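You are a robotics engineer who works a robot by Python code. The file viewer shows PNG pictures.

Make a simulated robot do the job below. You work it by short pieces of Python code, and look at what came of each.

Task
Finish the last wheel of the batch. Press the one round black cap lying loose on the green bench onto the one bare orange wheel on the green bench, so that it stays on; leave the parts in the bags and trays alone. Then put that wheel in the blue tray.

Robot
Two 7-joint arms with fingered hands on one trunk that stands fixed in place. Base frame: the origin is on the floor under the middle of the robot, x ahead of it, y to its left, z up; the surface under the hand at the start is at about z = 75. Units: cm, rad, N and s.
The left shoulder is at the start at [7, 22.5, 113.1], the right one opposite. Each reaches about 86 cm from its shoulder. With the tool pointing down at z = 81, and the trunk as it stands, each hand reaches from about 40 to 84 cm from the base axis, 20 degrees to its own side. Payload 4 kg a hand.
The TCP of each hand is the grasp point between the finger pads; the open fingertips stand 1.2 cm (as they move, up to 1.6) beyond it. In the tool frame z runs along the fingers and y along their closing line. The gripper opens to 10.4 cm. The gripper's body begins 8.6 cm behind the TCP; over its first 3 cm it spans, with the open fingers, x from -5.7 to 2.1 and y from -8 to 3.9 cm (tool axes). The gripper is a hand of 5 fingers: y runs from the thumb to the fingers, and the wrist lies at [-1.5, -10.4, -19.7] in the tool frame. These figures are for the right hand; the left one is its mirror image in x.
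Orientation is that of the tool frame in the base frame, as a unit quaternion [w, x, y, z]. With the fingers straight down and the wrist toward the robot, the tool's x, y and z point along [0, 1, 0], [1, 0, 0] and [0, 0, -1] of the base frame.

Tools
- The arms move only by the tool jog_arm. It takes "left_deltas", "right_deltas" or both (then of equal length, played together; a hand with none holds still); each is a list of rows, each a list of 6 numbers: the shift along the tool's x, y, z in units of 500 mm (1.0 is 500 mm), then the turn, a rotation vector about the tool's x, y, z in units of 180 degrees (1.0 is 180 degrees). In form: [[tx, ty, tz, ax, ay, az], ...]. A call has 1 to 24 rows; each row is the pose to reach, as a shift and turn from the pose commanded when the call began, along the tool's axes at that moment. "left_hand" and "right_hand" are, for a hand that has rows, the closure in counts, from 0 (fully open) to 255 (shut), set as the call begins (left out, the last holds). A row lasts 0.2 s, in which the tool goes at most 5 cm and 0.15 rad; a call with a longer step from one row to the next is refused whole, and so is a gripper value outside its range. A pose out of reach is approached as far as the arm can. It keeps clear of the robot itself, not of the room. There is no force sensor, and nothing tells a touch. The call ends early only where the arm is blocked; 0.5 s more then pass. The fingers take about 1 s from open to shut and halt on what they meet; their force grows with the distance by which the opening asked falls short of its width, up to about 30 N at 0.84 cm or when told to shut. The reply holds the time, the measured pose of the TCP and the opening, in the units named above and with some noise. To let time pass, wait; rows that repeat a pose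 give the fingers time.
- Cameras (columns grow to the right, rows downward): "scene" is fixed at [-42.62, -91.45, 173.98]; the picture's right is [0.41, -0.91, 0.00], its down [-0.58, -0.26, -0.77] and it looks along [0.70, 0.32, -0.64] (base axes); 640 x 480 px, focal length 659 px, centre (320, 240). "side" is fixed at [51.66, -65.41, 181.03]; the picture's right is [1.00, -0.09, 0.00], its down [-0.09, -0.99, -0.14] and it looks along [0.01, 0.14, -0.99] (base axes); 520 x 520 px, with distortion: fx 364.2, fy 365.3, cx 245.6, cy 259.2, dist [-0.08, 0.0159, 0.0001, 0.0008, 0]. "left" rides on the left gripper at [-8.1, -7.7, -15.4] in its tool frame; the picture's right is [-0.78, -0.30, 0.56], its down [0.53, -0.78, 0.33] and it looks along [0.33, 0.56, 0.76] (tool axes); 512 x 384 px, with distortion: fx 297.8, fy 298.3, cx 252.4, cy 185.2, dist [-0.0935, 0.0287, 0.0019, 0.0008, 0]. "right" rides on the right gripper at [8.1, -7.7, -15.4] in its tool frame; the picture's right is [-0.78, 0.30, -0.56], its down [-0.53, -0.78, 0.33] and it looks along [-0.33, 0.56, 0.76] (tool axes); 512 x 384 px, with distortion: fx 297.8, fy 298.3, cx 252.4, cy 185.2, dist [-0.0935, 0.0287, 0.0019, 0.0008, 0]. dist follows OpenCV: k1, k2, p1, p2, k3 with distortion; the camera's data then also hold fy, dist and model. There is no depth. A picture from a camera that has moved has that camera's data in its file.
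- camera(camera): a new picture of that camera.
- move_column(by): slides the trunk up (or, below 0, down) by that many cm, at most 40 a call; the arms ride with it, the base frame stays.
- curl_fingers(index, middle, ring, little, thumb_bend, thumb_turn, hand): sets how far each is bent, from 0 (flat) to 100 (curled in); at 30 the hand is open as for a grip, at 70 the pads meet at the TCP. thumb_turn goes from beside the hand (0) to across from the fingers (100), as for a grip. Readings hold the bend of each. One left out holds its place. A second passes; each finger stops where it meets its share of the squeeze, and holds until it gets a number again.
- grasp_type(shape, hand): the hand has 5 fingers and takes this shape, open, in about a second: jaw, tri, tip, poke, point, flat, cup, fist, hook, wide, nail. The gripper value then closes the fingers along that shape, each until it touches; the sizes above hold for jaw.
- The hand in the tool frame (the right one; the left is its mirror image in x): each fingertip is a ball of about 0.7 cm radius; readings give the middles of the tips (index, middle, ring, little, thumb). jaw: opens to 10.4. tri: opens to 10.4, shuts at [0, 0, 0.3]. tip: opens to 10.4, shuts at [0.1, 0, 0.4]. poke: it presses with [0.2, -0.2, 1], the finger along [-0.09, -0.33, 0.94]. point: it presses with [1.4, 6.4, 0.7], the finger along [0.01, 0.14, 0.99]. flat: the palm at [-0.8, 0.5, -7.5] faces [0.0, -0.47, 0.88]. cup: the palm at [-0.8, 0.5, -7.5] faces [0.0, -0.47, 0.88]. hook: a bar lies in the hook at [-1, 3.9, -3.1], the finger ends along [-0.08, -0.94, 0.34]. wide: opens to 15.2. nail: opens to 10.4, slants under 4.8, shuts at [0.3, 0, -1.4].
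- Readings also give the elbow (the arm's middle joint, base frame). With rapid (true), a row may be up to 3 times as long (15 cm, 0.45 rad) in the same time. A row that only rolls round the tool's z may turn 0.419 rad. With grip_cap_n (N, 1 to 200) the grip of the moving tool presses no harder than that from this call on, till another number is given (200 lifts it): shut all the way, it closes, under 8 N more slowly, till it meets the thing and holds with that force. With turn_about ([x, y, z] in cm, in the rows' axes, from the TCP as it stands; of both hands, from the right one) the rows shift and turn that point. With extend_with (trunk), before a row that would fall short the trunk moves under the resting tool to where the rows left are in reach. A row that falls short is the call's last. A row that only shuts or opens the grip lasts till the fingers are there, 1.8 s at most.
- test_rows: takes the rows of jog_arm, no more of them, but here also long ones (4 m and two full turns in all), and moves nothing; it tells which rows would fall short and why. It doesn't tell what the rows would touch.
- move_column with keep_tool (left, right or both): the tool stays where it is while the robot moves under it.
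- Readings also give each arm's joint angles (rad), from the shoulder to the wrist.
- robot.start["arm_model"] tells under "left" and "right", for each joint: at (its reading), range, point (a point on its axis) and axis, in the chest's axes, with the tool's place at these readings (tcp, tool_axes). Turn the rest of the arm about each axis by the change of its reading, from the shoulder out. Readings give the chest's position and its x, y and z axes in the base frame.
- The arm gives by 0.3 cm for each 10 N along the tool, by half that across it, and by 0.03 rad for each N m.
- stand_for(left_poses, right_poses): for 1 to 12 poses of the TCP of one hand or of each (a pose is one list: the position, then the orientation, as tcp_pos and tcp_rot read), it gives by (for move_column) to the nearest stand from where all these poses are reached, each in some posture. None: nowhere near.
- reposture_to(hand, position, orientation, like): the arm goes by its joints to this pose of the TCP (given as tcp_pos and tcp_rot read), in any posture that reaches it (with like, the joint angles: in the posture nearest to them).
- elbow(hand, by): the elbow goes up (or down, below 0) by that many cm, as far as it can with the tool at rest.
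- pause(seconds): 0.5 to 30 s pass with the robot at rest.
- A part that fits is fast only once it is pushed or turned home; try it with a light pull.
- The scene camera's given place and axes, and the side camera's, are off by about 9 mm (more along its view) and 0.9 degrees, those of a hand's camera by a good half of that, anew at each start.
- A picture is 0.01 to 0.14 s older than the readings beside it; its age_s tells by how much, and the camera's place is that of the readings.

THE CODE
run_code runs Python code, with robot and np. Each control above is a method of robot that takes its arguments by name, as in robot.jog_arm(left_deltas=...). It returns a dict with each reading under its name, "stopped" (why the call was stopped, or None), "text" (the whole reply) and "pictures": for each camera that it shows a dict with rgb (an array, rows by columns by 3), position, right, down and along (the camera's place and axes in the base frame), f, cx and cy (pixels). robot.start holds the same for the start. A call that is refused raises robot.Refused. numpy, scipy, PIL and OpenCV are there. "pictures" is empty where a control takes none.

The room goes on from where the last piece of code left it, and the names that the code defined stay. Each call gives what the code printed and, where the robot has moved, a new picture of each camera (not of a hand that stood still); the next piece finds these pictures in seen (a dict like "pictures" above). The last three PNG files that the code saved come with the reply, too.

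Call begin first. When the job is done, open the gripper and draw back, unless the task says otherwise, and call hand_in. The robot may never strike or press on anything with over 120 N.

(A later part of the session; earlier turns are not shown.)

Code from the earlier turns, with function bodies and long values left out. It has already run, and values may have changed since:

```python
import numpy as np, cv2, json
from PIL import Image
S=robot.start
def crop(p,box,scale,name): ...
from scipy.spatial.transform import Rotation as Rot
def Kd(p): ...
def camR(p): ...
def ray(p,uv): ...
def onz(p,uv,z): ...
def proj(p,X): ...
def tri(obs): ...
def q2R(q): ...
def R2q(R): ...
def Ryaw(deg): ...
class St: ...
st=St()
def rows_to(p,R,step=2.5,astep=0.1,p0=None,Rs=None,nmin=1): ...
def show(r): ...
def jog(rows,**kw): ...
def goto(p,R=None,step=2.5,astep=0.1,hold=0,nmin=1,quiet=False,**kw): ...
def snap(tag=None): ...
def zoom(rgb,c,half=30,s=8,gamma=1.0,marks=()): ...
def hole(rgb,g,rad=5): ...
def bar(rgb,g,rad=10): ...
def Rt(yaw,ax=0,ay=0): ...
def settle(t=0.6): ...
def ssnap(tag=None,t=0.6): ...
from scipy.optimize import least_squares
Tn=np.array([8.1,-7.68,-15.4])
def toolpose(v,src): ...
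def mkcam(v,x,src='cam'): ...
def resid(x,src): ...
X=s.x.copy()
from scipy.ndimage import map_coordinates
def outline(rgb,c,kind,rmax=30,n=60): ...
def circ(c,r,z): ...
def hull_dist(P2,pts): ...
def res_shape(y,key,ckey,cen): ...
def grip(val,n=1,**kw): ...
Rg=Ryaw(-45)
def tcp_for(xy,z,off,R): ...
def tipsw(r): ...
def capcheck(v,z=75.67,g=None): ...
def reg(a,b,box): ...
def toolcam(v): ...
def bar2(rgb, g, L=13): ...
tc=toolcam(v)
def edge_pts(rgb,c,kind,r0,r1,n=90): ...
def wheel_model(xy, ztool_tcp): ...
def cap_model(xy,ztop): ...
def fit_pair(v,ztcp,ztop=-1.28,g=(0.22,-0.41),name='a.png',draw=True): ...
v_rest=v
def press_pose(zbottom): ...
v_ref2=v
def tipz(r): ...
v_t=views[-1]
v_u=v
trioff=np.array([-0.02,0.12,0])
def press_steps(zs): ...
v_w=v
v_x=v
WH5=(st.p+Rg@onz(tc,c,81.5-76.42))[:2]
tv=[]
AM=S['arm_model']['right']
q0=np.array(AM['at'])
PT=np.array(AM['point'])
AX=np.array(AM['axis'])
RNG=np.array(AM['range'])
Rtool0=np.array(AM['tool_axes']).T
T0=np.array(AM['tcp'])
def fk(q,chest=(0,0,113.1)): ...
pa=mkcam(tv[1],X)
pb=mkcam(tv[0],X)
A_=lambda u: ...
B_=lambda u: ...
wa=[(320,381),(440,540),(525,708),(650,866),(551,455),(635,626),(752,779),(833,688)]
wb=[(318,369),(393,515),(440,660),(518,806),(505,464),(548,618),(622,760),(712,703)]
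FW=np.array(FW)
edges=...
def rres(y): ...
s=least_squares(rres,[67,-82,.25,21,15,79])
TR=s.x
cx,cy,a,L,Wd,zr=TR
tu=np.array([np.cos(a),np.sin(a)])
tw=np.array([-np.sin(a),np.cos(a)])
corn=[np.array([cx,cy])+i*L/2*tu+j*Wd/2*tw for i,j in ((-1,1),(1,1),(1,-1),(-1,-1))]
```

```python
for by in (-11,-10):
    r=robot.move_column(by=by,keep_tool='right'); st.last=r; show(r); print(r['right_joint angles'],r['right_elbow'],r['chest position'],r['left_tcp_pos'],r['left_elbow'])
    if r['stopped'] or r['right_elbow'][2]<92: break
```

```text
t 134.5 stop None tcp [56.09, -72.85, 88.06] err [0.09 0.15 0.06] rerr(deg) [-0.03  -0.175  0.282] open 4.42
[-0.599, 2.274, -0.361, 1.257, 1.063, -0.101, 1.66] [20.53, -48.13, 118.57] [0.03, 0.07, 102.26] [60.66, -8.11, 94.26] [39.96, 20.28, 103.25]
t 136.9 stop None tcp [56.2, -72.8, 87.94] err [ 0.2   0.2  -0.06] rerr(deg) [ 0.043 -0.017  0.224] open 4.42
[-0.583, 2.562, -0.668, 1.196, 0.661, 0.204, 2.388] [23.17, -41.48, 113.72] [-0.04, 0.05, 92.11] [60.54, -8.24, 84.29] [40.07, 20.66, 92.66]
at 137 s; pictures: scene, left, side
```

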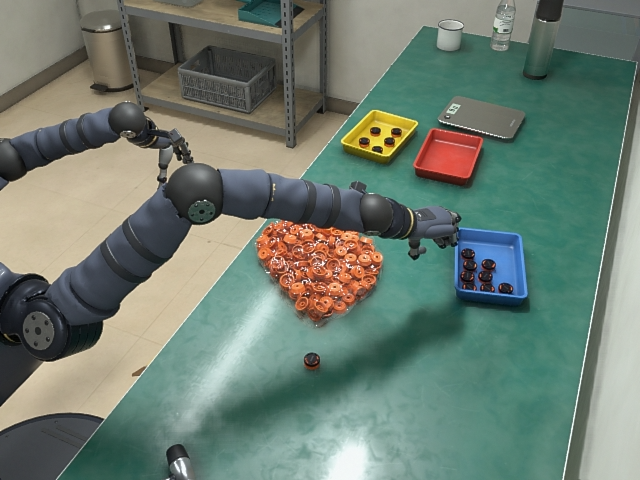

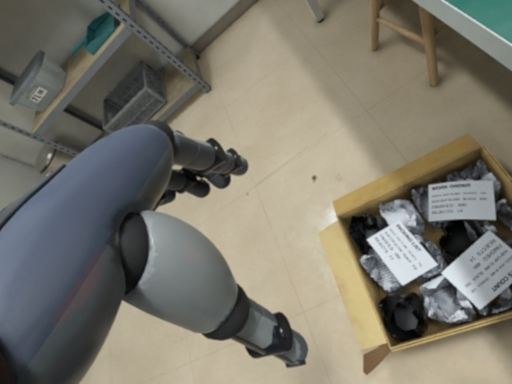

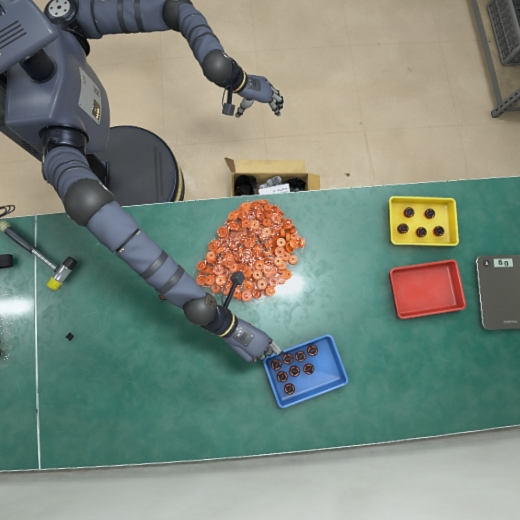

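```python
SH=np.array([7,-22.5])
def at(dist,az,z): return np.array([SH[0]+dist*np.cos(np.radians(az)),SH[1]+dist*np.sin(np.radians(az)),z])
def ik(p,R,qi,chest):
    def f(q):
        a,b,_=fk(q,chest); return np.r_[(a-p),30*Rot.from_matrix(b@R.T).as_rotvec(),0.01*(q-qi)]
    s=least_squares(f,np.clip(qi,RNG[:,0]+1e-3,RNG[:,1]-1e-3),bounds=(RNG[:,0],RNG[:,1])); return s.x,np.linalg.norm(s.fun[:6])
qc=np.array(st.last['right_joint angles']); ch=st.last['chest position']
for az in (-39,-47):
  for th_,dist in ((20,80.5),(25,81.7),(30,82.8),(35,83.8),(40,84.6),(45,85.3)):
    p=at(dist,az,78); R=Rt(az-4,-th_,0)
    q,e=ik(p,R,qc,ch)
    t=robot.test_rows(right_deltas=rows_to(p,R,2,.06))
    print(az,th_,dist,p,'ik',q,round(e,3),'|',t['text'].split('\n')[0][:150])
```

```text
-39 20 80.5 [ 69.56 -73.16  78.  ] ik [-1.152  2.412 -0.     0.631  2.4   -0.292  0.52 ] 1.752 | right hand would fall short: row 8, 9 (row 8: joint 1, 2, 7 at its end (1 is at the shoulder); short by 1.0 cm and 0.0 rad; another posture of the arm
-39 25 81.7 [ 70.493 -73.915  78.   ] ik [-1.152  2.407 -0.     0.674  2.045 -0.195  0.87 ] 2.119 | right hand would fall short: row 8, 9 (row 8: joint 1, 2, 7 at its end (1 is at the shoulder); short by 1.1 cm and 0.0 rad; another posture of the arm
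-39 30 82.8 [ 71.348 -74.608  78.   ] ik [-1.152  2.4   -0.     0.716  1.334 -0.152  1.573] 2.614 | right hand would fall short: row 9, 10 (row 9: joint 1, 7 at its end (1 is at the shoulder); short by 1.7 cm and 0.017 rad; another posture of the arm
-39 35 83.8 [ 72.125 -75.237  78.   ] ik [-1.152  2.394 -0.     0.757  0.664 -0.198  2.235] 3.24 | right hand would fall short: row 9, 10 (row 9: joint 1 at its end (1 is at the shoulder); short by 2.0 cm and 0.017 rad; another posture of the arm re
-39 40 84.6 [ 72.747 -75.741  78.   ] ik [-1.152  2.387 -0.     0.797  0.338 -0.287  2.551] 3.902 | right hand would fall short: row 9, 10 (row 9: joint 1 at its end (1 is at the shoulder); short by 2.2 cm and 0.035 rad; another posture of the arm re
-39 45 85.3 [ 73.291 -76.181  78.   ] ik [-1.152  2.379 -0.     0.833  0.176 -0.385  2.702] 4.679 | right hand would fall short: row 9, 10, 11 (row 9: joint 1 at its end (1 is at the shoulder); short by 1.0 cm and 0.017 rad; the last pose is in reach
-47 20 80.5 [ 61.901 -81.374  78.   ] ik [-1.152  2.274 -0.     0.551  2.419 -0.335  0.46 ] 1.186 | right hand would fall short: row 8 (row 8: joint 1, 7 at its end (1 is at the shoulder); short by 1.9 cm and 0.035 rad; another posture of the arm rea
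-47 25 81.7 [ 62.719 -82.252  78.   ] ik [-1.152  2.267 -0.001  0.595  2.138 -0.229  0.735] 1.485 | right hand would fall short: row 7, 8 (row 7: joint 1 at its end (1 is at the shoulder); short by 0.6 cm and 0.0 rad; another posture of the arm reach
-47 30 82.8 [ 63.469 -83.056  78.   ] ik [-1.152  2.26  -0.001  0.639  1.543 -0.163  1.323] 1.913 | right hand would fall short: row 8, 9 (row 8: joint 1, 7 at its end (1 is at the shoulder); short by 0.8 cm and 0.017 rad; another posture of the arm 
-47 35 83.8 [ 64.151 -83.787  78.   ] ik [-1.152  2.252 -0.     0.683  0.799 -0.184  2.058] 2.478 | right hand would fall short: row 8, 9 (row 8: joint 1 at its end (1 is at the shoulder); short by 1.2 cm and 0.017 rad; another posture of the arm rea
-47 40 84.6 [ 64.697 -84.373  78.   ] ik [-1.152  2.244 -0.     0.725  0.385 -0.267  2.461] 3.085 | right hand would fall short: row 8, 9 (row 8: joint 1 at its end (1 is at the shoulder); short by 1.2 cm and 0.017 rad; another posture of the arm rea
-47 45 85.3 [ 65.174 -84.884  78.   ] ik [-1.152  2.235 -0.     0.764  0.186 -0.366  2.65 ] 3.819 | right hand would fall short: row 9, 10 (row 9: joint 1 at its end (1 is at the shoulder); short by 1.9 cm and 0.052 rad; the last pose is in reach wit
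at 137 s; pictures: scene, side
```

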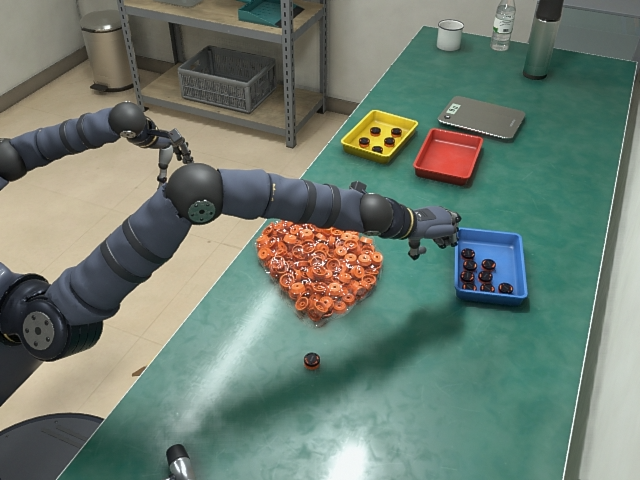

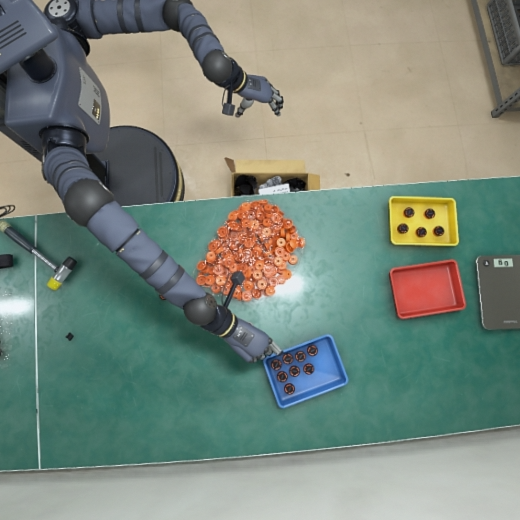

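```python
rng=np.random.default_rng(0)
def iks(p,R,chest,n=30,seed=None):
    out=[]
    for i in range(n):
        qi=rng.uniform(RNG[:,0],RNG[:,1]) if seed is None else np.array(seed)+rng.normal(0,.4,7)
        q,e=ik(p,R,qi,chest)
        if e<0.05: out.append(q)
    return out
p=at(84.3,-40,78); R=Rt(-44,-40,0)
for q in iks(p,R,(0,0,92),25,seed=[1.6,.7,0,.3,0,0,2.8]): print(q,fk(q,(0,0,92))[2][3])
print()
for q in iks(np.array([45,-60,105.]),Rt(-45,-10,0),(0,0,113),20,seed=[1.6,.7,-1,1.4,0,0,2]): print(q,fk(q,(0,0,113))[2][3])
```

```text
[ 1.302  0.799 -0.688  0.314  0.205 -0.31   0.677] [ 30.47  -45.238  87.164]
[1.332 0.58  0.898 0.315 2.552 0.261 2.979] [ 33.269 -41.87   86.904]
[1.329 0.582 0.882 0.315 2.561 0.263 2.989] [ 33.241 -41.899  86.867]
[ 1.418  0.846 -1.382  0.314  0.507 -0.275  0.996] [ 30.128 -45.876  88.851]
[ 1.319  0.811 -0.812  0.314  0.261 -0.306  0.736] [ 30.354 -45.413  87.438]
[1.426 0.545 1.42  0.315 2.277 0.199 2.677] [ 33.933 -41.285  88.39 ]
[1.53  0.556 1.955 0.315 2.01  0.118 2.35 ] [ 33.987 -41.464  90.164]
[ 1.289  0.786 -0.576  0.314  0.154 -0.313  0.623] [ 30.593 -45.06   86.936]
[1.369 0.56  1.121 0.315 2.434 0.237 2.852] [ 33.614 -41.537  87.471]
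[ 1.307  0.803 -0.727  0.314  0.223 -0.309  0.696] [ 30.431 -45.296  87.248]
[ 1.303  0.799 -0.693  0.314  0.207 -0.31   0.679] [ 30.465 -45.245  87.174]
[1.369 0.56  1.118 0.315 2.436 0.238 2.853] [ 33.61  -41.541  87.463]
[ 1.331  0.818 -0.892  0.314  0.296 -0.302  0.773] [ 30.294 -45.51   87.62 ]
[1.411 0.548 1.343 0.315 2.317 0.21  2.722] [ 33.869 -41.326  88.142]
[ 1.29   0.787 -0.584  0.314  0.157 -0.313  0.627] [ 30.584 -45.073  86.951]
[ 1.28   0.776 -0.491  0.314  0.115 -0.314  0.582] [ 30.698 -44.913  86.778]
[ 1.297  0.794 -0.645  0.314  0.186 -0.311  0.657] [ 30.514 -45.173  87.075]
[ 1.305  0.801 -0.71   0.314  0.215 -0.309  0.688] [ 30.447 -45.271  87.211]
[1.419 0.546 1.385 0.315 2.295 0.204 2.697] [ 33.906 -41.301  88.278]

[ 1.23   1.717 -0.97   1.886  1.025 -1.334  0.985] [  4.363 -55.369 115.154]
[ 1.539  1.696 -1.239  1.886  0.997 -1.375  0.959] [  4.762 -55.46  113.746]
[ 1.276  1.713 -1.009  1.886  1.02  -1.341  0.981] [  4.426 -55.389 114.914]
[ 1.645  1.692 -1.334  1.886  0.989 -1.387  0.951] [  4.89  -55.475 113.338]
[ 1.54   1.696 -1.24   1.886  0.997 -1.375  0.959] [  4.763 -55.46  113.743]
[ 0.877  1.774 -0.687  1.886  1.071 -1.258  1.031] [  3.805 -55.057 117.674]
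[ 1.121  1.73  -0.879  1.886  1.036 -1.315  0.997] [  4.206 -55.309 115.779]
[ 0.898  1.769 -0.703  1.886  1.067 -1.264  1.027] [  3.842 -55.089 117.473]
[ 0.061  1.273  0.523  1.886  0.773 -1.649  0.736] [  9.244 -54.328 104.426]
[ 1.013  1.746 -0.791  1.886  1.05  -1.293  1.01 ] [  4.036 -55.224 116.517]
[ 1.5    1.698 -1.204  1.886  1.001 -1.371  0.962] [  4.714 -55.452 113.904]
[ 1.469  1.699 -1.177  1.886  1.003 -1.367  0.964] [  4.677 -55.446 114.03 ]
[ 0.281  1.121  0.453  1.886  0.632 -1.767  0.596] [ 12.481 -52.582 100.49 ]
[ 1.597  1.694 -1.291  1.886  0.993 -1.382  0.954] [  4.833 -55.469 113.52 ]
[ 2.246  1.695 -1.874  1.886  0.945 -1.451  0.907] [  5.654 -55.466 111.197]
[ 1.438  1.701 -1.15   1.886  1.006 -1.363  0.967] [  4.638 -55.439 114.16 ]
at 137 s; pictures: none, as the robot has not moved
```

```python
r=robot.move_column(by=14); st.last=r; st.p=st.p+[0,0,14]; show(r)
qc=np.array(r['right_joint angles']); ch=r['chest position']
pT=np.array([54,-70,103.]); RT=Rt(-45,-25,0)
qT,e=ik(pT,RT,np.array([1.55,1.35,-1.5,1.3,0.8,-0.9,1.0]),ch); print(qT,e)
for s_ in np.linspace(0,1,11):
    a,b,pts=fk(qc+(qT-qc)*s_,ch); print(round(s_,1),a,'elbow',pts[3],'wrist',pts[5],'cam',a+b@Tn)
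```

```text
t 139.2 stop None tcp [56.21, -72.9, 101.7] err [ 0.21  0.1  -0.3 ] rerr(deg) [ 0.043 -0.017  0.224] open 4.42
[ 1.699  1.507 -1.377  1.47   0.801 -1.085  0.816] 1.8002104407669721e-06
0.0 [ 56.174 -72.769 101.729] elbow [ 23.145 -41.564 127.498] wrist [ 42.448 -63.365 116.686] cam [ 51.727 -58.584 113.594]
0.1 [ 50.012 -79.353 106.673] elbow [ 16.97  -44.388 128.519] wrist [ 35.863 -67.102 118.933] cam [ 45.918 -63.65  116.594]
0.2 [ 43.55  -84.392 108.26 ] elbow [ 11.169 -46.948 127.691] wrist [ 30.052 -69.903 118.672] cam [ 40.597 -67.769 117.018]
0.3 [ 38.181 -87.709 106.914] elbow [  6.298 -49.216 125.287] wrist [ 25.833 -71.722 116.53 ] cam [ 36.611 -70.745 115.368]
0.4 [ 34.943 -89.236 103.586] elbow [  2.786 -51.167 121.744] wrist [ 23.706 -72.543 113.366] cam [ 34.549 -72.405 112.436]
0.5 [ 34.337 -89.017  99.531] elbow [  0.886 -52.778 117.609] wrist [ 23.8   -72.371 110.135] cam [ 34.638 -72.631 109.183]
0.6 [ 36.284 -87.21   96.036] elbow [  0.655 -54.033 113.475] wrist [ 25.873 -71.237 107.741] cam [ 36.692 -71.389 106.585]
0.7 [ 40.196 -84.07   94.176] elbow [  1.945 -54.92  109.912] wrist [ 29.368 -69.195 106.904] cam [ 40.143 -68.752 105.45 ]
0.8 [ 45.143 -79.919  94.634] elbow [  4.431 -55.431 107.403] wrist [ 33.514 -66.319 108.064] cam [ 44.15  -64.902 106.264]
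0.9 [ 50.073 -75.112  97.641] elbow [  7.642 -55.563 106.289] wrist [ 37.449 -62.705 111.326] cam [ 47.783 -60.118 109.116]
1.0 [ 54. -70. 103.] elbow [ 11.026 -55.317 106.729] wrist [ 40.355 -58.463 116.463] cam [ 50.204 -54.749 113.711]
at 139 s; pictures: scene, right, left, side
```

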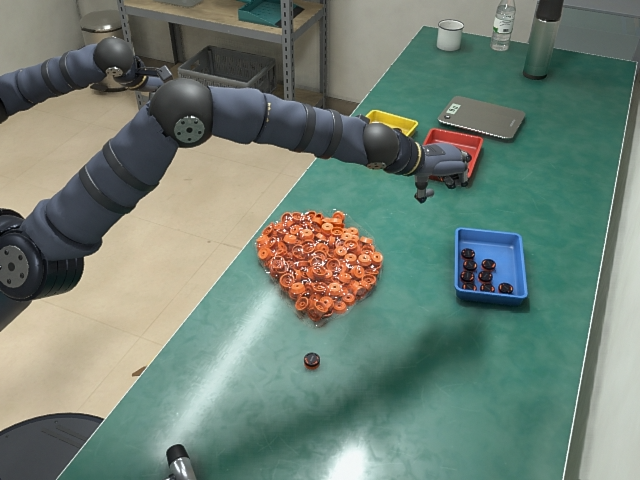

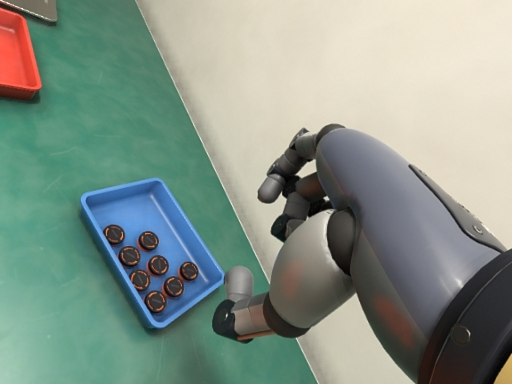

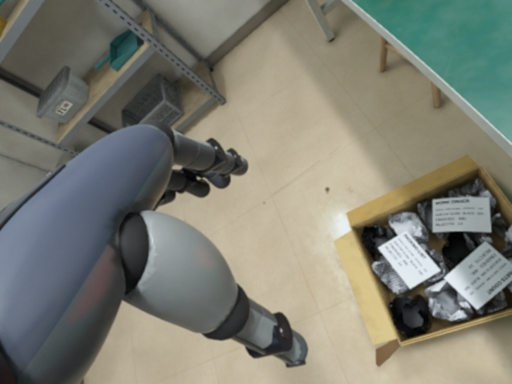

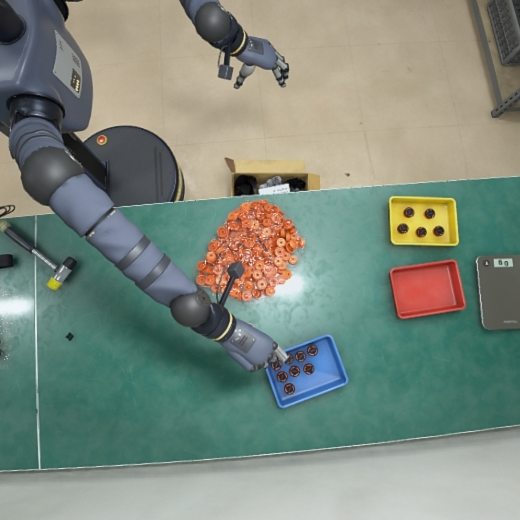

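```python
v=ssnap(); tv.append(v)
r=robot.elbow(hand='right',by=-20); st.last=r; show(r); print(r['right_joint angles'],r['right_elbow'],r['chest position']); print(r['text'][:300])
```

```text
t 140.2 stop None tcp [56.04, -72.9, 101.88] err [ 0.04  0.1  -0.12] rerr(deg) [-0.18  -0.121  0.255] open 4.42
[-0.581, 2.566, -0.67, 1.192, 0.656, 0.208, 2.396] [23.12, -41.49, 127.77] [0.01, -0.02, 105.8]
time: 140.2
left_tcp_pos: [60.5, -8.26, 98.05]
left_tcp_rot: [0.0, 0.707, 0.707, 0.0]
left_opening: 10.37
left_shape: jaw
left_bend: [30.0, 30.0, 30.0, 30.0, 30.0, 97.0]
left_fingertips: [[-0.65, 5.76, 0.27], [1.09, 5.87, 0.41], [2.85, 6.01, 0.03], [4.34, 5.67, -1.89], [0.01, -5.93, 0.17]]
left_join
at 140 s; pictures: scene, side
```

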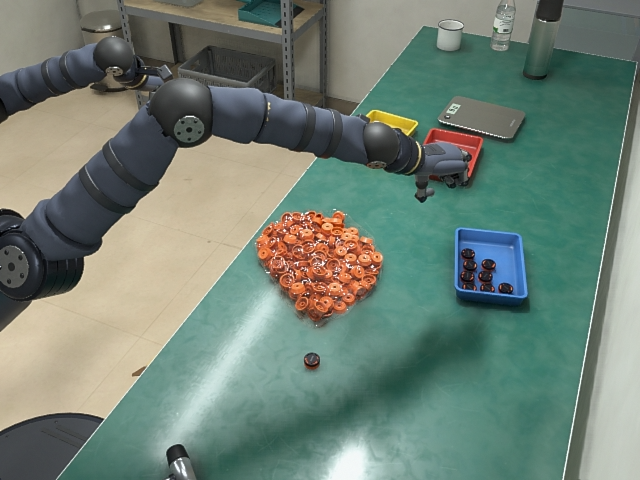

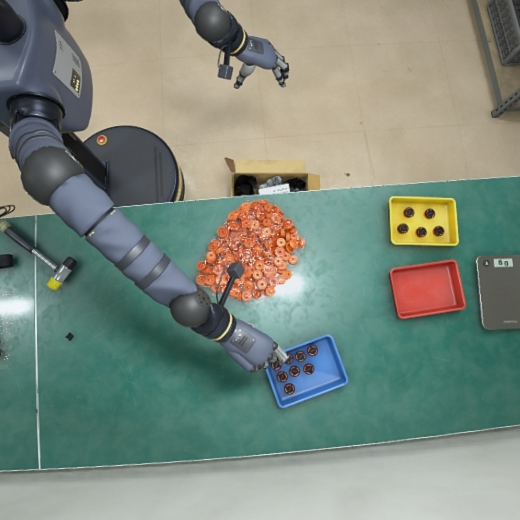

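```python
print(r['text'][-600:])
try:
    r=robot.reposture_to(hand='right',position=list(map(float,pT)),orientation=list(map(float,R2q(RT))),like=list(map(float,qT)))
    st.last=r; st.p=pT.copy(); st.R=RT.copy(); show(r); print(r['right_joint angles'],r['right_elbow'],r['chest position'])
    v=ssnap(); tv.append(v); show(v['r'])
except robot.Refused as e: print('refused',e)
```

```text
101.88]
right_tcp_rot: [0.159, 0.891, 0.418, 0.074]
right_opening: 4.42
right_shape: nail
right_bend: [61.0, 93.0, 95.0, 96.0, 40.0, 100.0]
right_fingertips: [[0.1, 3.02, -1.39], [-0.87, -0.45, -4.71], [-2.54, -0.67, -5.5], [-3.71, -0.94, -6.24], [0.11, -3.14, -1.56]]
right_joint angles: [-0.581, 2.566, -0.67, 1.192, 0.656, 0.208, 2.396]
right_elbow: [23.12, -41.49, 127.77]
right hand out of reach, approached as far as the arm can: row 1
trunk travel left (down, up): [-55.6, 38.4]
chest position: [0.01, -0.02, 105.8]
chest axes: [[1.0, 0.0, -0.0002], [0.0, 1.0, 0.0003], [0.0002, -0.0003, 1.0]]
t 145.9 stop None tcp [53.95, -69.92, 103.0] err [-0.05  0.08  0.  ] rerr(deg) [ 0.052 -0.07  -0.31 ] open 4.42
[1.325, 1.503, -0.998, 1.478, 0.777, -1.089, 0.82] [11.21, -55.18, 106.85] [0.02, 0.03, 106.67]
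t 146.5 stop None tcp [53.96, -69.91, 103.01] err [-0.04  0.09  0.01] rerr(deg) [ 0.052 -0.07  -0.31 ] open 4.42
at 146 s; pictures: scene, right, side
```

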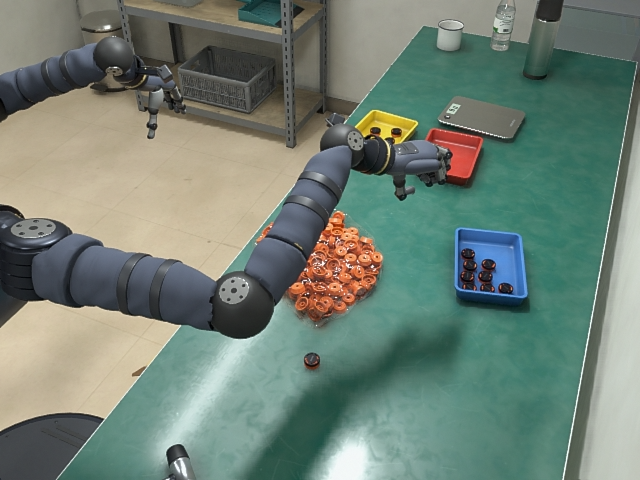

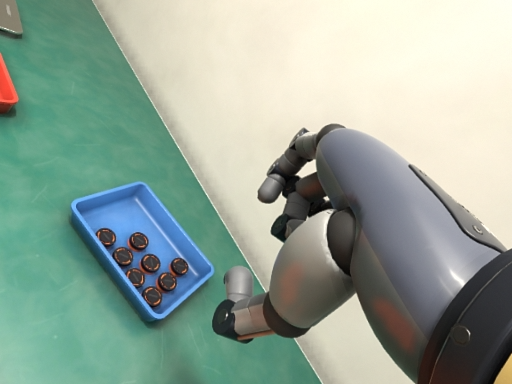

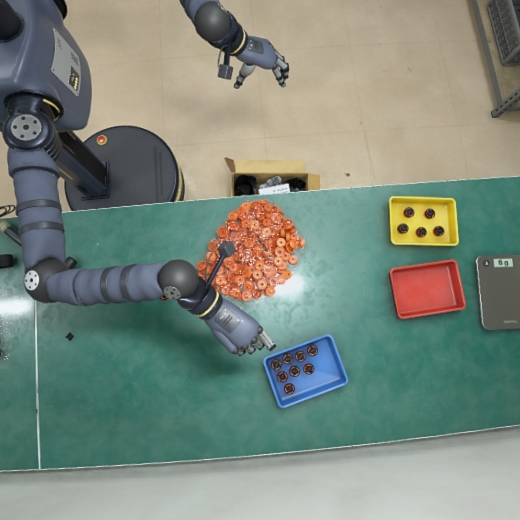

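```python
p=at(82,-43,99); R=Rt(-47,-35,0)
t=robot.test_rows(right_deltas=rows_to(p,R,2,.06)); print(t['text'])
if t['text'].startswith('every'):
    r=goto(p,R,step=1.5,astep=.06); print(r['right_joint angles'],r['right_elbow'],r['chest position'])
    v=ssnap(); tv.append(v)
    if r['right_elbow'][2]>102:
        r=robot.move_column(by=-12); st.last=r; st.p=st.p+[0,0,-12]; show(r); print(r['right_joint angles'],r['right_elbow'],r['chest position'])
        v=ssnap(); tv.append(v); show(v['r'])
```

```text
every row is in reach
right fingertips at the last pose, as now bent (base frame): [[68.2, -79.6, 101.9], [64.3, -76.8, 102.6], [62.6, -77.4, 103.1], [61.3, -77.8, 103.6], [64.7, -75.9, 98.4]]
t 149.2 stop None tcp [67.1, -78.44, 99.05] err [ 0.129 -0.016  0.05 ] rerr(deg) [ 0.139 -0.058 -0.045] open 4.42
[1.398, 1.019, -0.988, 0.63, 0.52, -0.609, 0.668] [25.89, -49.82, 104.97] [-0.01, 0.02, 106.67]
t 151.9 stop None tcp [66.89, -78.47, 87.19] err [-0.081 -0.046  0.19 ] rerr(deg) [ 0.09  -0.232 -0.128] open 4.42
[1.415, 1.028, -1.042, 0.632, 0.541, -0.602, 0.691] [25.53, -50.09, 92.81] [-0.13, 0.08, 94.7]
t 152.5 stop None tcp [67.03, -78.31, 87.0] err [0.059 0.114 0.   ] rerr(deg) [ 0.01  -0.029 -0.192] open 4.42
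at 152 s; pictures: scene, right, left, side
```

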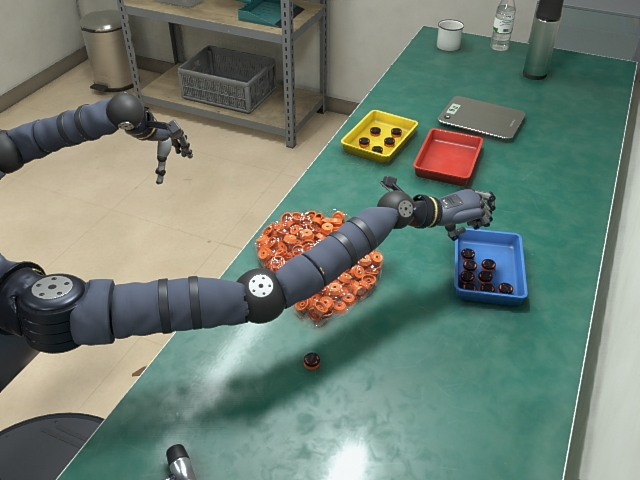

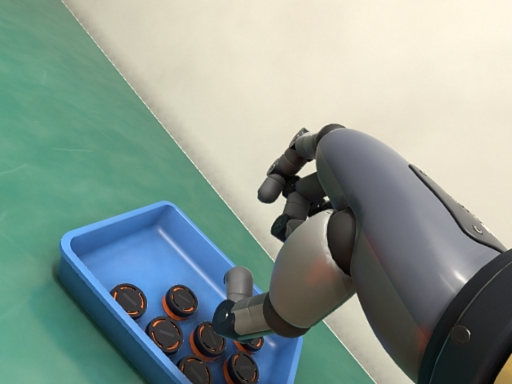

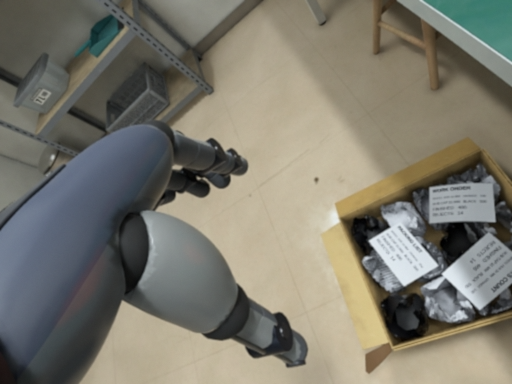

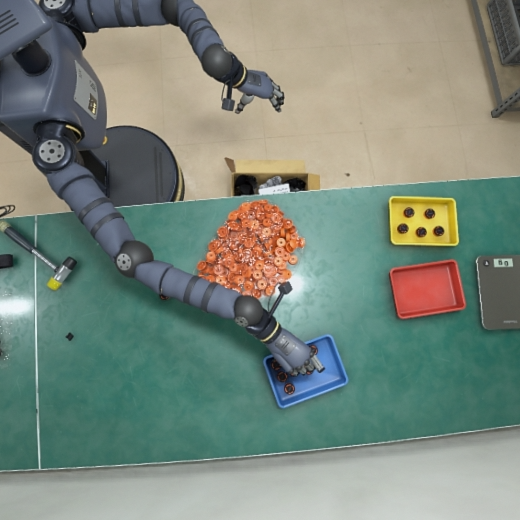

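```python
Image.fromarray(zoom(tv[-1]['p']['rgb'],(170,315),65,8,.7)).save('a.png')
# refine the wheel positions with all tray views
def capcen(rgb,g,rad):
    # centre of the bar by local search
    return bar2(rgb,g)
FW2=[]
obsall=[]
for k in range(8):
    obs=[(pa,A_(wa[k])),(pb,B_(wb[k]))]; obsall.append(obs)
ims=[]
for u in tv[2:]:
    pm=mkcam(u,X); g=[onz(pa,A_(wa[k]),76.65) for k in range(8)]
    c=proj(pm,np.mean(g,0))[0]
    ims.append(zoom(u['p']['rgb'],c,70,5,.7,marks=list(proj(pm,g)))); print(np.round(c))
Image.fromarray(np.vstack([np.hstack(ims[:2]),np.hstack(ims[2:4])])).save('b.png')
print(np.array(g))
```

```text
[151. 266.]
[145. 264.]
[134. 407.]
[203. 344.]
[[ 69.75  -77.173  76.65 ]
 [ 66.175 -78.501  76.65 ]
 [ 62.594 -78.927  76.65 ]
 [ 59.264 -80.247  76.65 ]
 [ 68.16  -81.969  76.65 ]
 [ 64.097 -82.255  76.65 ]
 [ 60.57  -83.519  76.65 ]
 [ 62.285 -86.877  76.65 ]]
at 152 s; pictures: a.png, b.png
```

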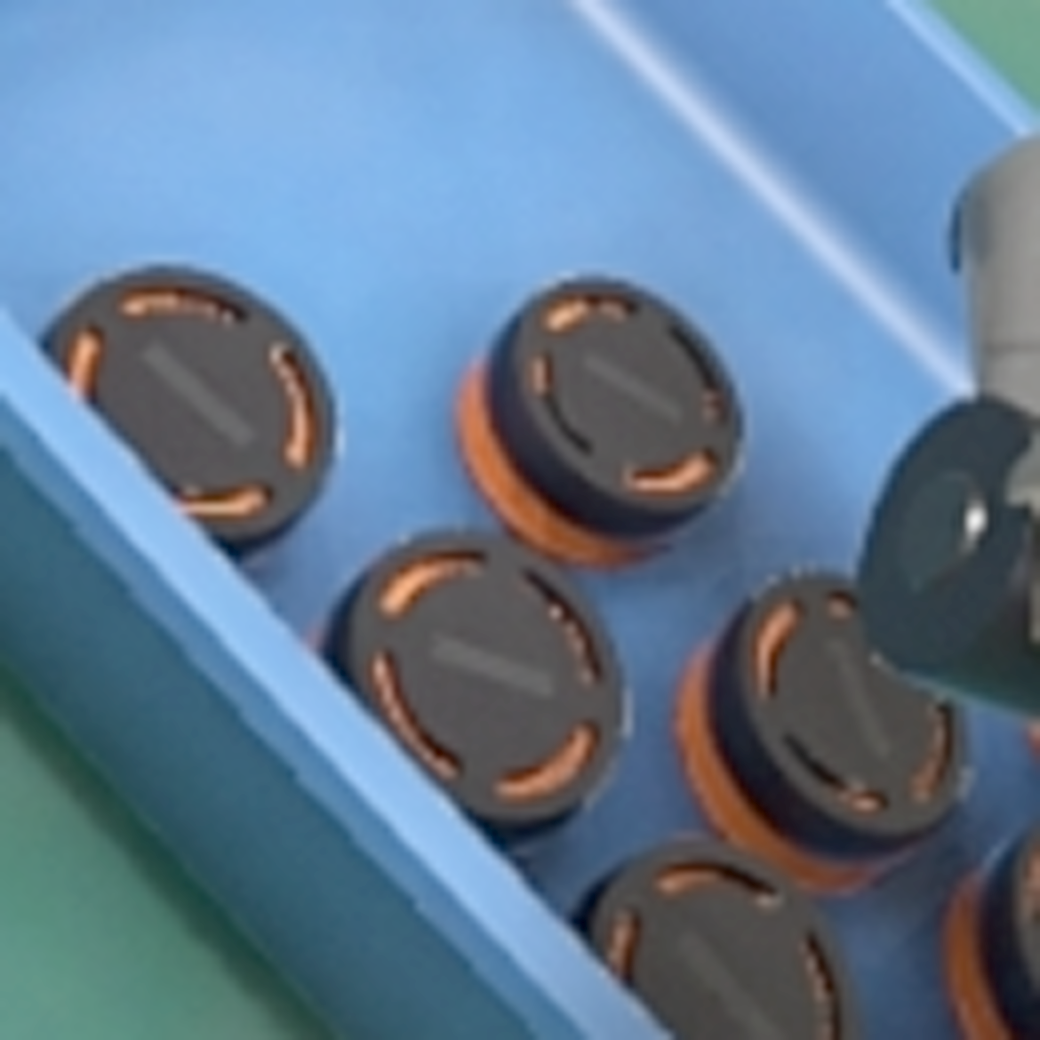

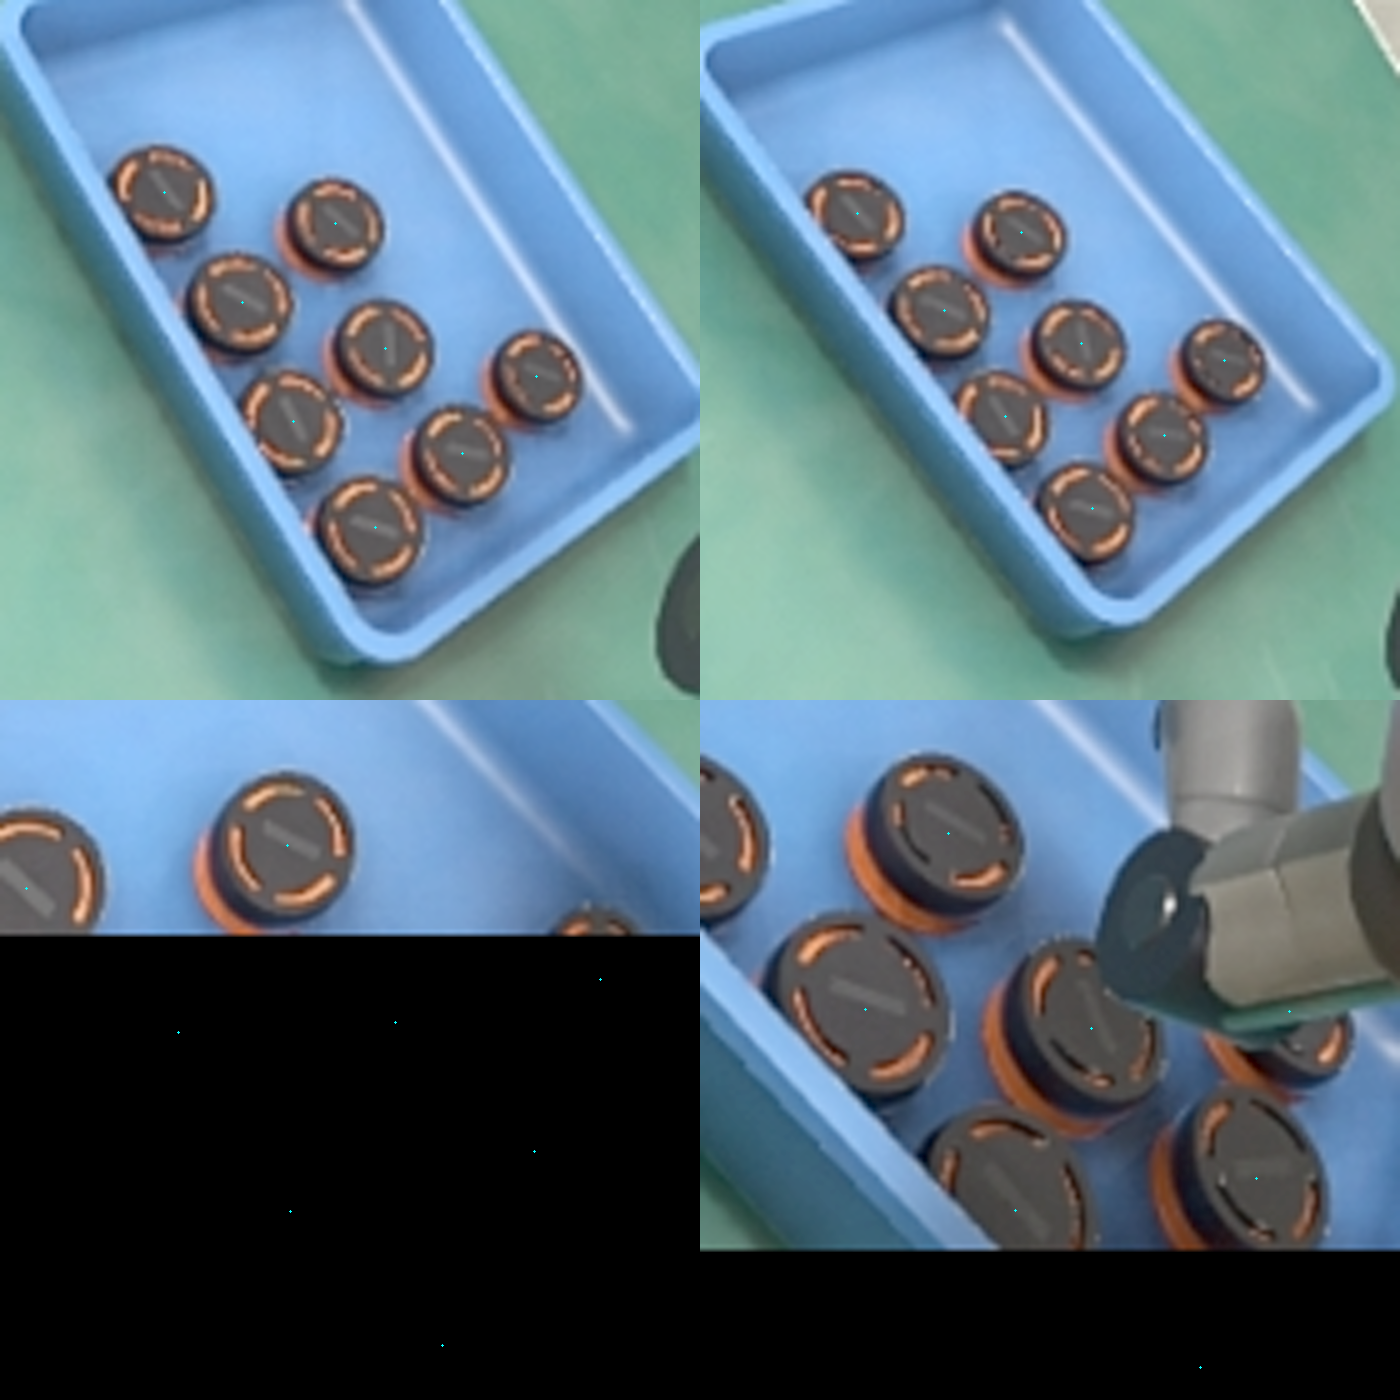

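```python
def profile(v,cpx,ztop,label):
    pm=mkcam(v,X); C=onz(pm,cpx,ztop); d=(pm['position']-C); ang=np.degrees(np.arctan2(np.linalg.norm(d[:2]),d[2])); a0=np.arctan2(d[1],d[0])
    dz=np.arange(0,2.0,0.01); f=v['p']['rgb'].astype(float); prof=0
    for da in np.linspace(-.3,.3,7):
        P3=np.c_[np.full(len(dz),C[0]+1.52*np.cos(a0+da)),np.full(len(dz),C[1]+1.52*np.sin(a0+da)),ztop-dz]
        uv=proj(pm,P3); prof=prof+np.stack([map_coordinates(f[...,k],[uv[:,1],uv[:,0]],order=1) for k in range(3)],1)/7
    Rr=prof[:,0]; o=Rr-prof[:,2]; ip=np.argmax(o)
    lo=Rr[:ip].min(); i1=np.where(Rr[:ip]<(lo+Rr[ip])/2)[0][-1]
    i2=ip+np.where(o[ip:]<(o[ip]+o[-1])/2)[0][0]
    print(label,'view angle %.0f'%ang,'skirt lower edge %.2f'%dz[i1],'wheel bottom %.2f'%dz[i2],'band %.2f'%(dz[i2]-dz[i1]),C)
u=tv[-1]
profile(u,(105+635/8-.44,250+389/8-.44),76.65,'B1 close')
profile(u,(105+858/8-.44,250+697/8-.44),76.65,'B2 close')
for k in (4,5,7): profile(tv[1],A_(wa[k]),76.65,'tray %d'%k)
for nm,v,g in (('mine rest, tilted view',v_ref2,(215.2,258.2)),('mine after poke',v_t,(212.5,265)),('mine rest',v_rest,(224.3,249)),('after poke',v_u,(201.2,263.2)),('after press',v_w,(200.6,263)),('after pull',v_x,(202.9,254.1))):
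    c=bar2(v['p']['rgb'],g); profile(v,c,76.42,nm)
```

```text
B1 close view angle 48 skirt lower edge 0.62 wheel bottom 1.11 band 0.49 [ 68.261 -82.275  76.65 ]
B2 close view angle 48 skirt lower edge 0.60 wheel bottom 1.08 band 0.48 [ 64.224 -82.528  76.65 ]
tray 4 view angle 50 skirt lower edge 0.49 wheel bottom 1.01 band 0.52 [ 68.16  -81.969  76.65 ]
tray 5 view angle 48 skirt lower edge 0.45 wheel bottom 0.90 band 0.45 [ 64.097 -82.255  76.65 ]
tray 7 view angle 52 skirt lower edge 0.40 wheel bottom 0.85 band 0.45 [ 62.285 -86.877  76.65 ]
mine rest, tilted view view angle 38 skirt lower edge 0.63 wheel bottom 1.31 band 0.68 [ 29.599 -58.554  76.42 ]
mine after poke view angle 37 skirt lower edge 0.65 wheel bottom 1.36 band 0.71 [ 29.204 -58.375  76.42 ]
mine rest view angle 30 skirt lower edge 0.59 wheel bottom 1.31 band 0.72 [ 29.644 -58.64   76.42 ]
after poke view angle 26 skirt lower edge 0.59 wheel bottom 1.36 band 0.77 [ 29.182 -58.266  76.42 ]
after press view angle 25 skirt lower edge 0.58 wheel bottom 1.34 band 0.76 [ 29.123 -58.344  76.42 ]
after pull view angle 26 skirt lower edge 0.61 wheel bottom 1.40 band 0.79 [ 28.941 -58.023  76.42 ]
at 152 s; pictures: none, as the robot has not moved
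```

```python
u=tv[-1]; pl=mkcam(u,X)
print('B1',tri([(pa,A_(wa[4])),(pb,B_(wb[4])),(pl,(105+635/8-.44,250+389/8-.44)),(mkcam(tv[2],X),(81+333/5-.4,196+222/5-.4)),(mkcam(tv[3],X),(75+319/5-.4,194+230/5-.4)),(mkcam(tv[4],X),(64+291/5-.4,337+140/5-.4))]))
for az in (-39,-47):
  for th_,dist in ((25,82.3),(30,83.3),(35,84.2),(40,85.0),(45,85.6),(50,86.0)):
    p=at(dist,az,81); R=Rt(az-4,-th_,0)
    t=robot.test_rows(right_deltas=rows_to(p,R,1.5,.05))
    print(az,th_,dist,p,'|',t['text'].split('\n')[0][:200])
```

```text
B1 (array([ 68.157, -81.908,  76.78 ]), [0.07528884113585926, 0.10120523356381057, 0.1573351281371993, 0.046390474173683215, 0.06091115392141011, 0.09157472802470243])
-39 25 82.3 [ 70.959 -74.293  81.   ] | right hand would fall short: row 6 (row 6: the arm is stretched; short by 0.6 cm and 0.017 rad; no clear posture reaches the last pose from here; with extend_with the robot looks for a place from whic
-39 30 83.3 [ 71.736 -74.922  81.   ] | every row is in reach
-39 35 84.2 [ 72.436 -75.489  81.   ] | every row is in reach
-39 40 85.0 [ 73.057 -75.992  81.   ] | right hand would fall short: row 6 (row 6: joint 4 at its end (1 is at the shoulder); short by 0.7 cm and 0.0 rad; the last pose is in reach with the trunk moved by -5.0 cm; with extend_with the robot
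-39 45 85.6 [ 73.524 -76.37   81.   ] | right hand would fall short: row 7 (row 7: joint 4 at its end (1 is at the shoulder); short by 0.8 cm and 0.017 rad; the last pose is in reach with the trunk moved by -5.0 cm; with extend_with the rob
-39 50 86.0 [ 73.835 -76.622  81.   ] | right hand would fall short: row 7 (row 7: the arm is stretched; short by 1.1 cm and 0.035 rad; the last pose is in reach with the trunk moved by -5.0 cm; with extend_with the robot looks for a place 
-47 25 82.3 [ 63.128 -82.69   81.   ] | every row is in reach
-47 30 83.3 [ 63.81  -83.422  81.   ] | every row is in reach
-47 35 84.2 [ 64.424 -84.08   81.   ] | every row is in reach
-47 40 85.0 [ 64.97  -84.665  81.   ] | right hand would fall short: row 6 (row 6: joint 4 at its end (1 is at the shoulder); short by 0.7 cm and 0.0 rad; the last pose is in reach with the trunk moved by -5.0 cm; with extend_with the robot
-47 45 85.6 [ 65.379 -85.104  81.   ] | right hand would fall short: row 7 (row 7: the arm is stretched; short by 1.0 cm and 0.017 rad; the last pose is in reach with the trunk moved by -5.0 cm; with extend_with the robot looks for a place 
-47 50 86.0 [ 65.652 -85.396  81.   ] | right hand would fall short: row 7 (row 7: the arm is stretched; short by 1.1 cm and 0.035 rad; the last pose is in reach with the trunk moved by -5.0 cm; with extend_with the robot looks for a place
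at 152 s; pictures: scene, side
```

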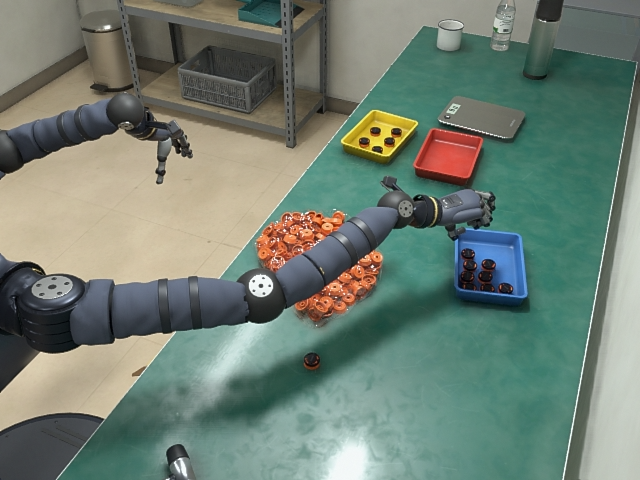

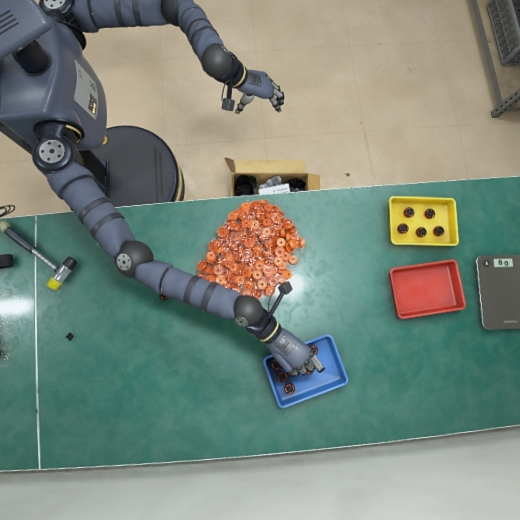

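```python
r=robot.move_column(by=12); st.last=r; st.p=st.p+[0,0,12]; show(r)
r=goto((45,-64,95),Rt(-45,-10,0),step=2.0,astep=.06); print(r['right_joint angles'],r['right_elbow'],r['chest position'])
r=goto(tcp_for(WH5,88,trioff,Rg),Rg,step=2.0,astep=.06); print(r['right_joint angles'],r['right_elbow'],r['chest position'])
r=goto(tcp_for(WH5,82,trioff,Rg),Rg,step=1.5); print(r['right_joint angles'],r['right_elbow'],r['chest position'])
v=ssnap(); show(v['r'])
c=bar2(v['p']['rgb'],proj(tc,[trioff[0],trioff[1],82-76.42])[0]); print(c,(st.p+Rg@onz(tc,c,82-76.42))[:2],WH5)
Image.fromarray(zoom(v['p']['rgb'],c,36,10,.7,marks=[c])).save('a.png')
```

```text
t 154.5 stop None tcp [67.05, -78.43, 98.81] err [ 0.079 -0.006 -0.19 ] rerr(deg) [-0.035 -0.009 -0.05 ] open 4.42
t 157.8 stop None tcp [44.94, -64.02, 94.95] err [-0.06 -0.02 -0.05] rerr(deg) [-0.31   0.026 -0.179] open 4.42
[1.138, 1.759, -1.025, 1.794, 1.021, -1.145, 0.963] [3.18, -54.88, 109.17] [0.08, -0.06, 106.56]
t 160.3 stop None tcp [28.74, -57.86, 88.1] err [-0.072  0.064  0.1  ] rerr(deg) [-0.106 -0.044  0.178] open 4.42
[1.187, 2.227, -1.361, 2.225, 1.138, -0.944, 1.03] [-10.1, -49.74, 113.99] [-0.07, -0.01, 106.82]
t 161.5 stop None tcp [28.83, -57.93, 82.04] err [ 0.018 -0.006  0.04 ] rerr(deg) [0.    0.    0.178] open 4.42
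[1.194, 2.168, -1.557, 2.211, 0.927, -0.843, 1.175] [-8.85, -50.79, 112.95] [0.07, -0.03, 106.57]
t 162.1 stop None tcp [28.83, -57.93, 82.07] err [ 0.018 -0.006  0.07 ] rerr(deg) [-0.044  0.106  0.178] open 4.42
(205.74473044167553, 249.57596213091693) [ 28.932 -58.021] [ 28.882 -58.023]
at 162 s; pictures: scene, right, left, side, a.png
```

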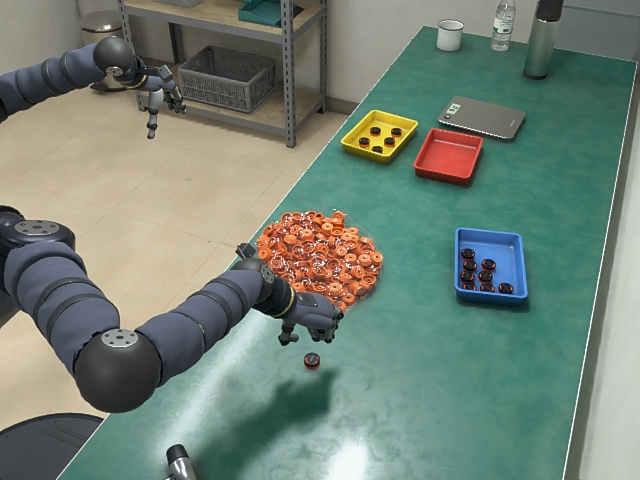

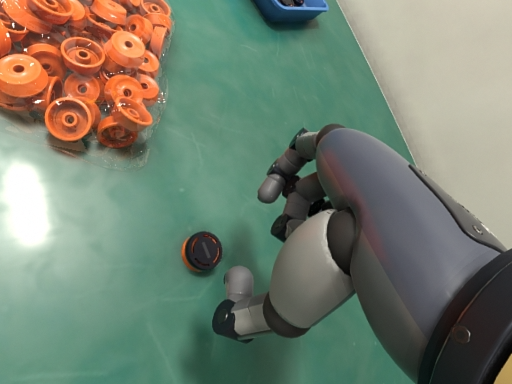

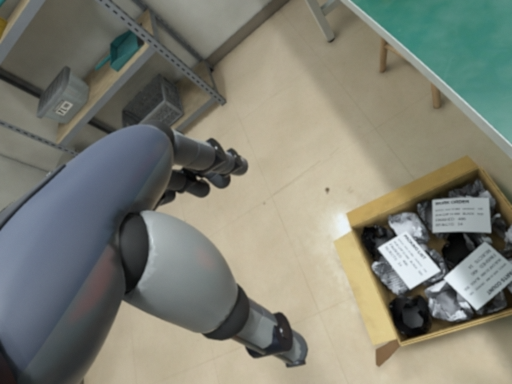

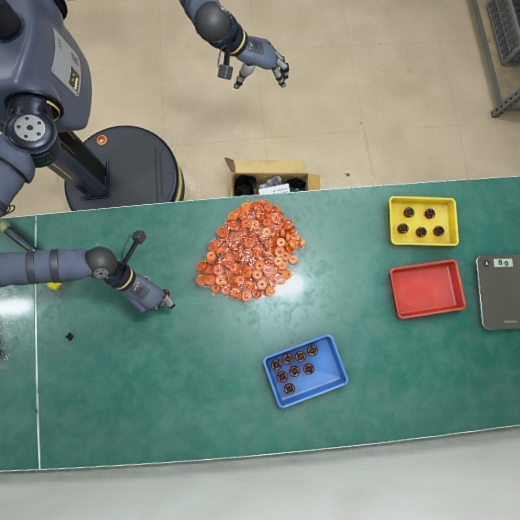

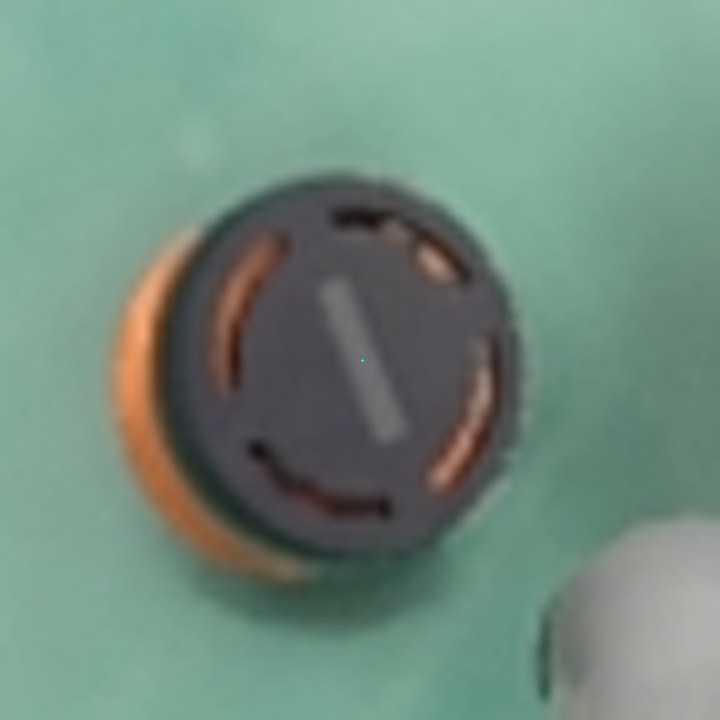

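```python
WH5=np.array([28.92,-58.02])
def look_pose(yaw,tilt,back,z):
    R=Rt(yaw,-tilt,0); Ry=Ryaw(yaw)
    return np.array([WH5[0],WH5[1],z])+Ry@np.array([back*0.55,-back*0.83,0]),R
LK=[(-45,20,5,81),(-110,15,5,82),(15,15,5,82)]
def looks(ztop=76.42,which=(0,1,2)):
    ims=[]; out=[]
    for i in which:
        p,R=look_pose(*LK[i])
        t=robot.test_rows(right_deltas=rows_to(p,R,3,.14))
        if not t['text'].startswith('every'): print(i,t['text'][:200]); continue
        r=goto(p,R,step=1.5,astep=.1,quiet=True)
        v=ssnap(); show(v['r']); print('   ',v['r']['right_joint angles'],v['r']['right_elbow'])
        g=proj(mkcam(v,X),[WH5[0],WH5[1],ztop])[0]; c=bar2(v['p']['rgb'],g)
        try: profile(v,c,ztop,'look %d'%i)
        except Exception as e: print(e)
        ims.append(zoom(v['p']['rgb'],np.array(c)+(-3,3),32,9,.7,marks=[c])); out.append((v,c))
    Image.fromarray(np.hstack(ims)).save('a.png'); return out
L1=looks()
print(tri([(mkcam(v,X),c) for v,c in L1]))
```

```text
t 163.9 stop None tcp [27.87, -53.13, 81.09] err [-0.06   0.011  0.09 ] rerr(deg) [ 0.07  -0.035  0.02 ] open 4.42
    [1.442, 2.264, -2.009, 2.503, 0.054, -0.967, 1.662] [-12.47, -49.2, 108.4]
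look 0 view angle 49 skirt lower edge 0.64 wheel bottom 1.36 band 0.72 [ 28.962 -58.154  76.42 ]
t 169.6 stop None tcp [32.87, -55.07, 82.01] err [-0.054 -0.009  0.01 ] rerr(deg) [ 0.057  0.001 -0.219] open 4.42
    [-0.529, 1.855, 0.089, 2.093, 1.082, -1.834, 2.601] [13.43, -54.08, 113.57]
look 1 view angle 45 skirt lower edge 0.61 wheel bottom 1.33 band 0.72 [ 29.009 -58.07   76.42 ]
t 175.0 stop None tcp [24.15, -56.39, 82.06] err [-0.05   0.048  0.06 ] rerr(deg) [-0.046 -0.158 -0.184] open 4.42
    [1.588, 2.405, -1.82, 1.918, -0.824, 0.789, 1.965] [-16.2, -46.14, 105.01]
look 2 view angle 45 skirt lower edge 0.60 wheel bottom 1.38 band 0.78 [ 28.901 -57.925  76.42 ]
(array([ 28.966, -58.034,  76.421]), [0.080200665820953, 0.05624690455184736, 0.10769299642796858])
at 175 s; pictures: scene, right, side, a.png
```

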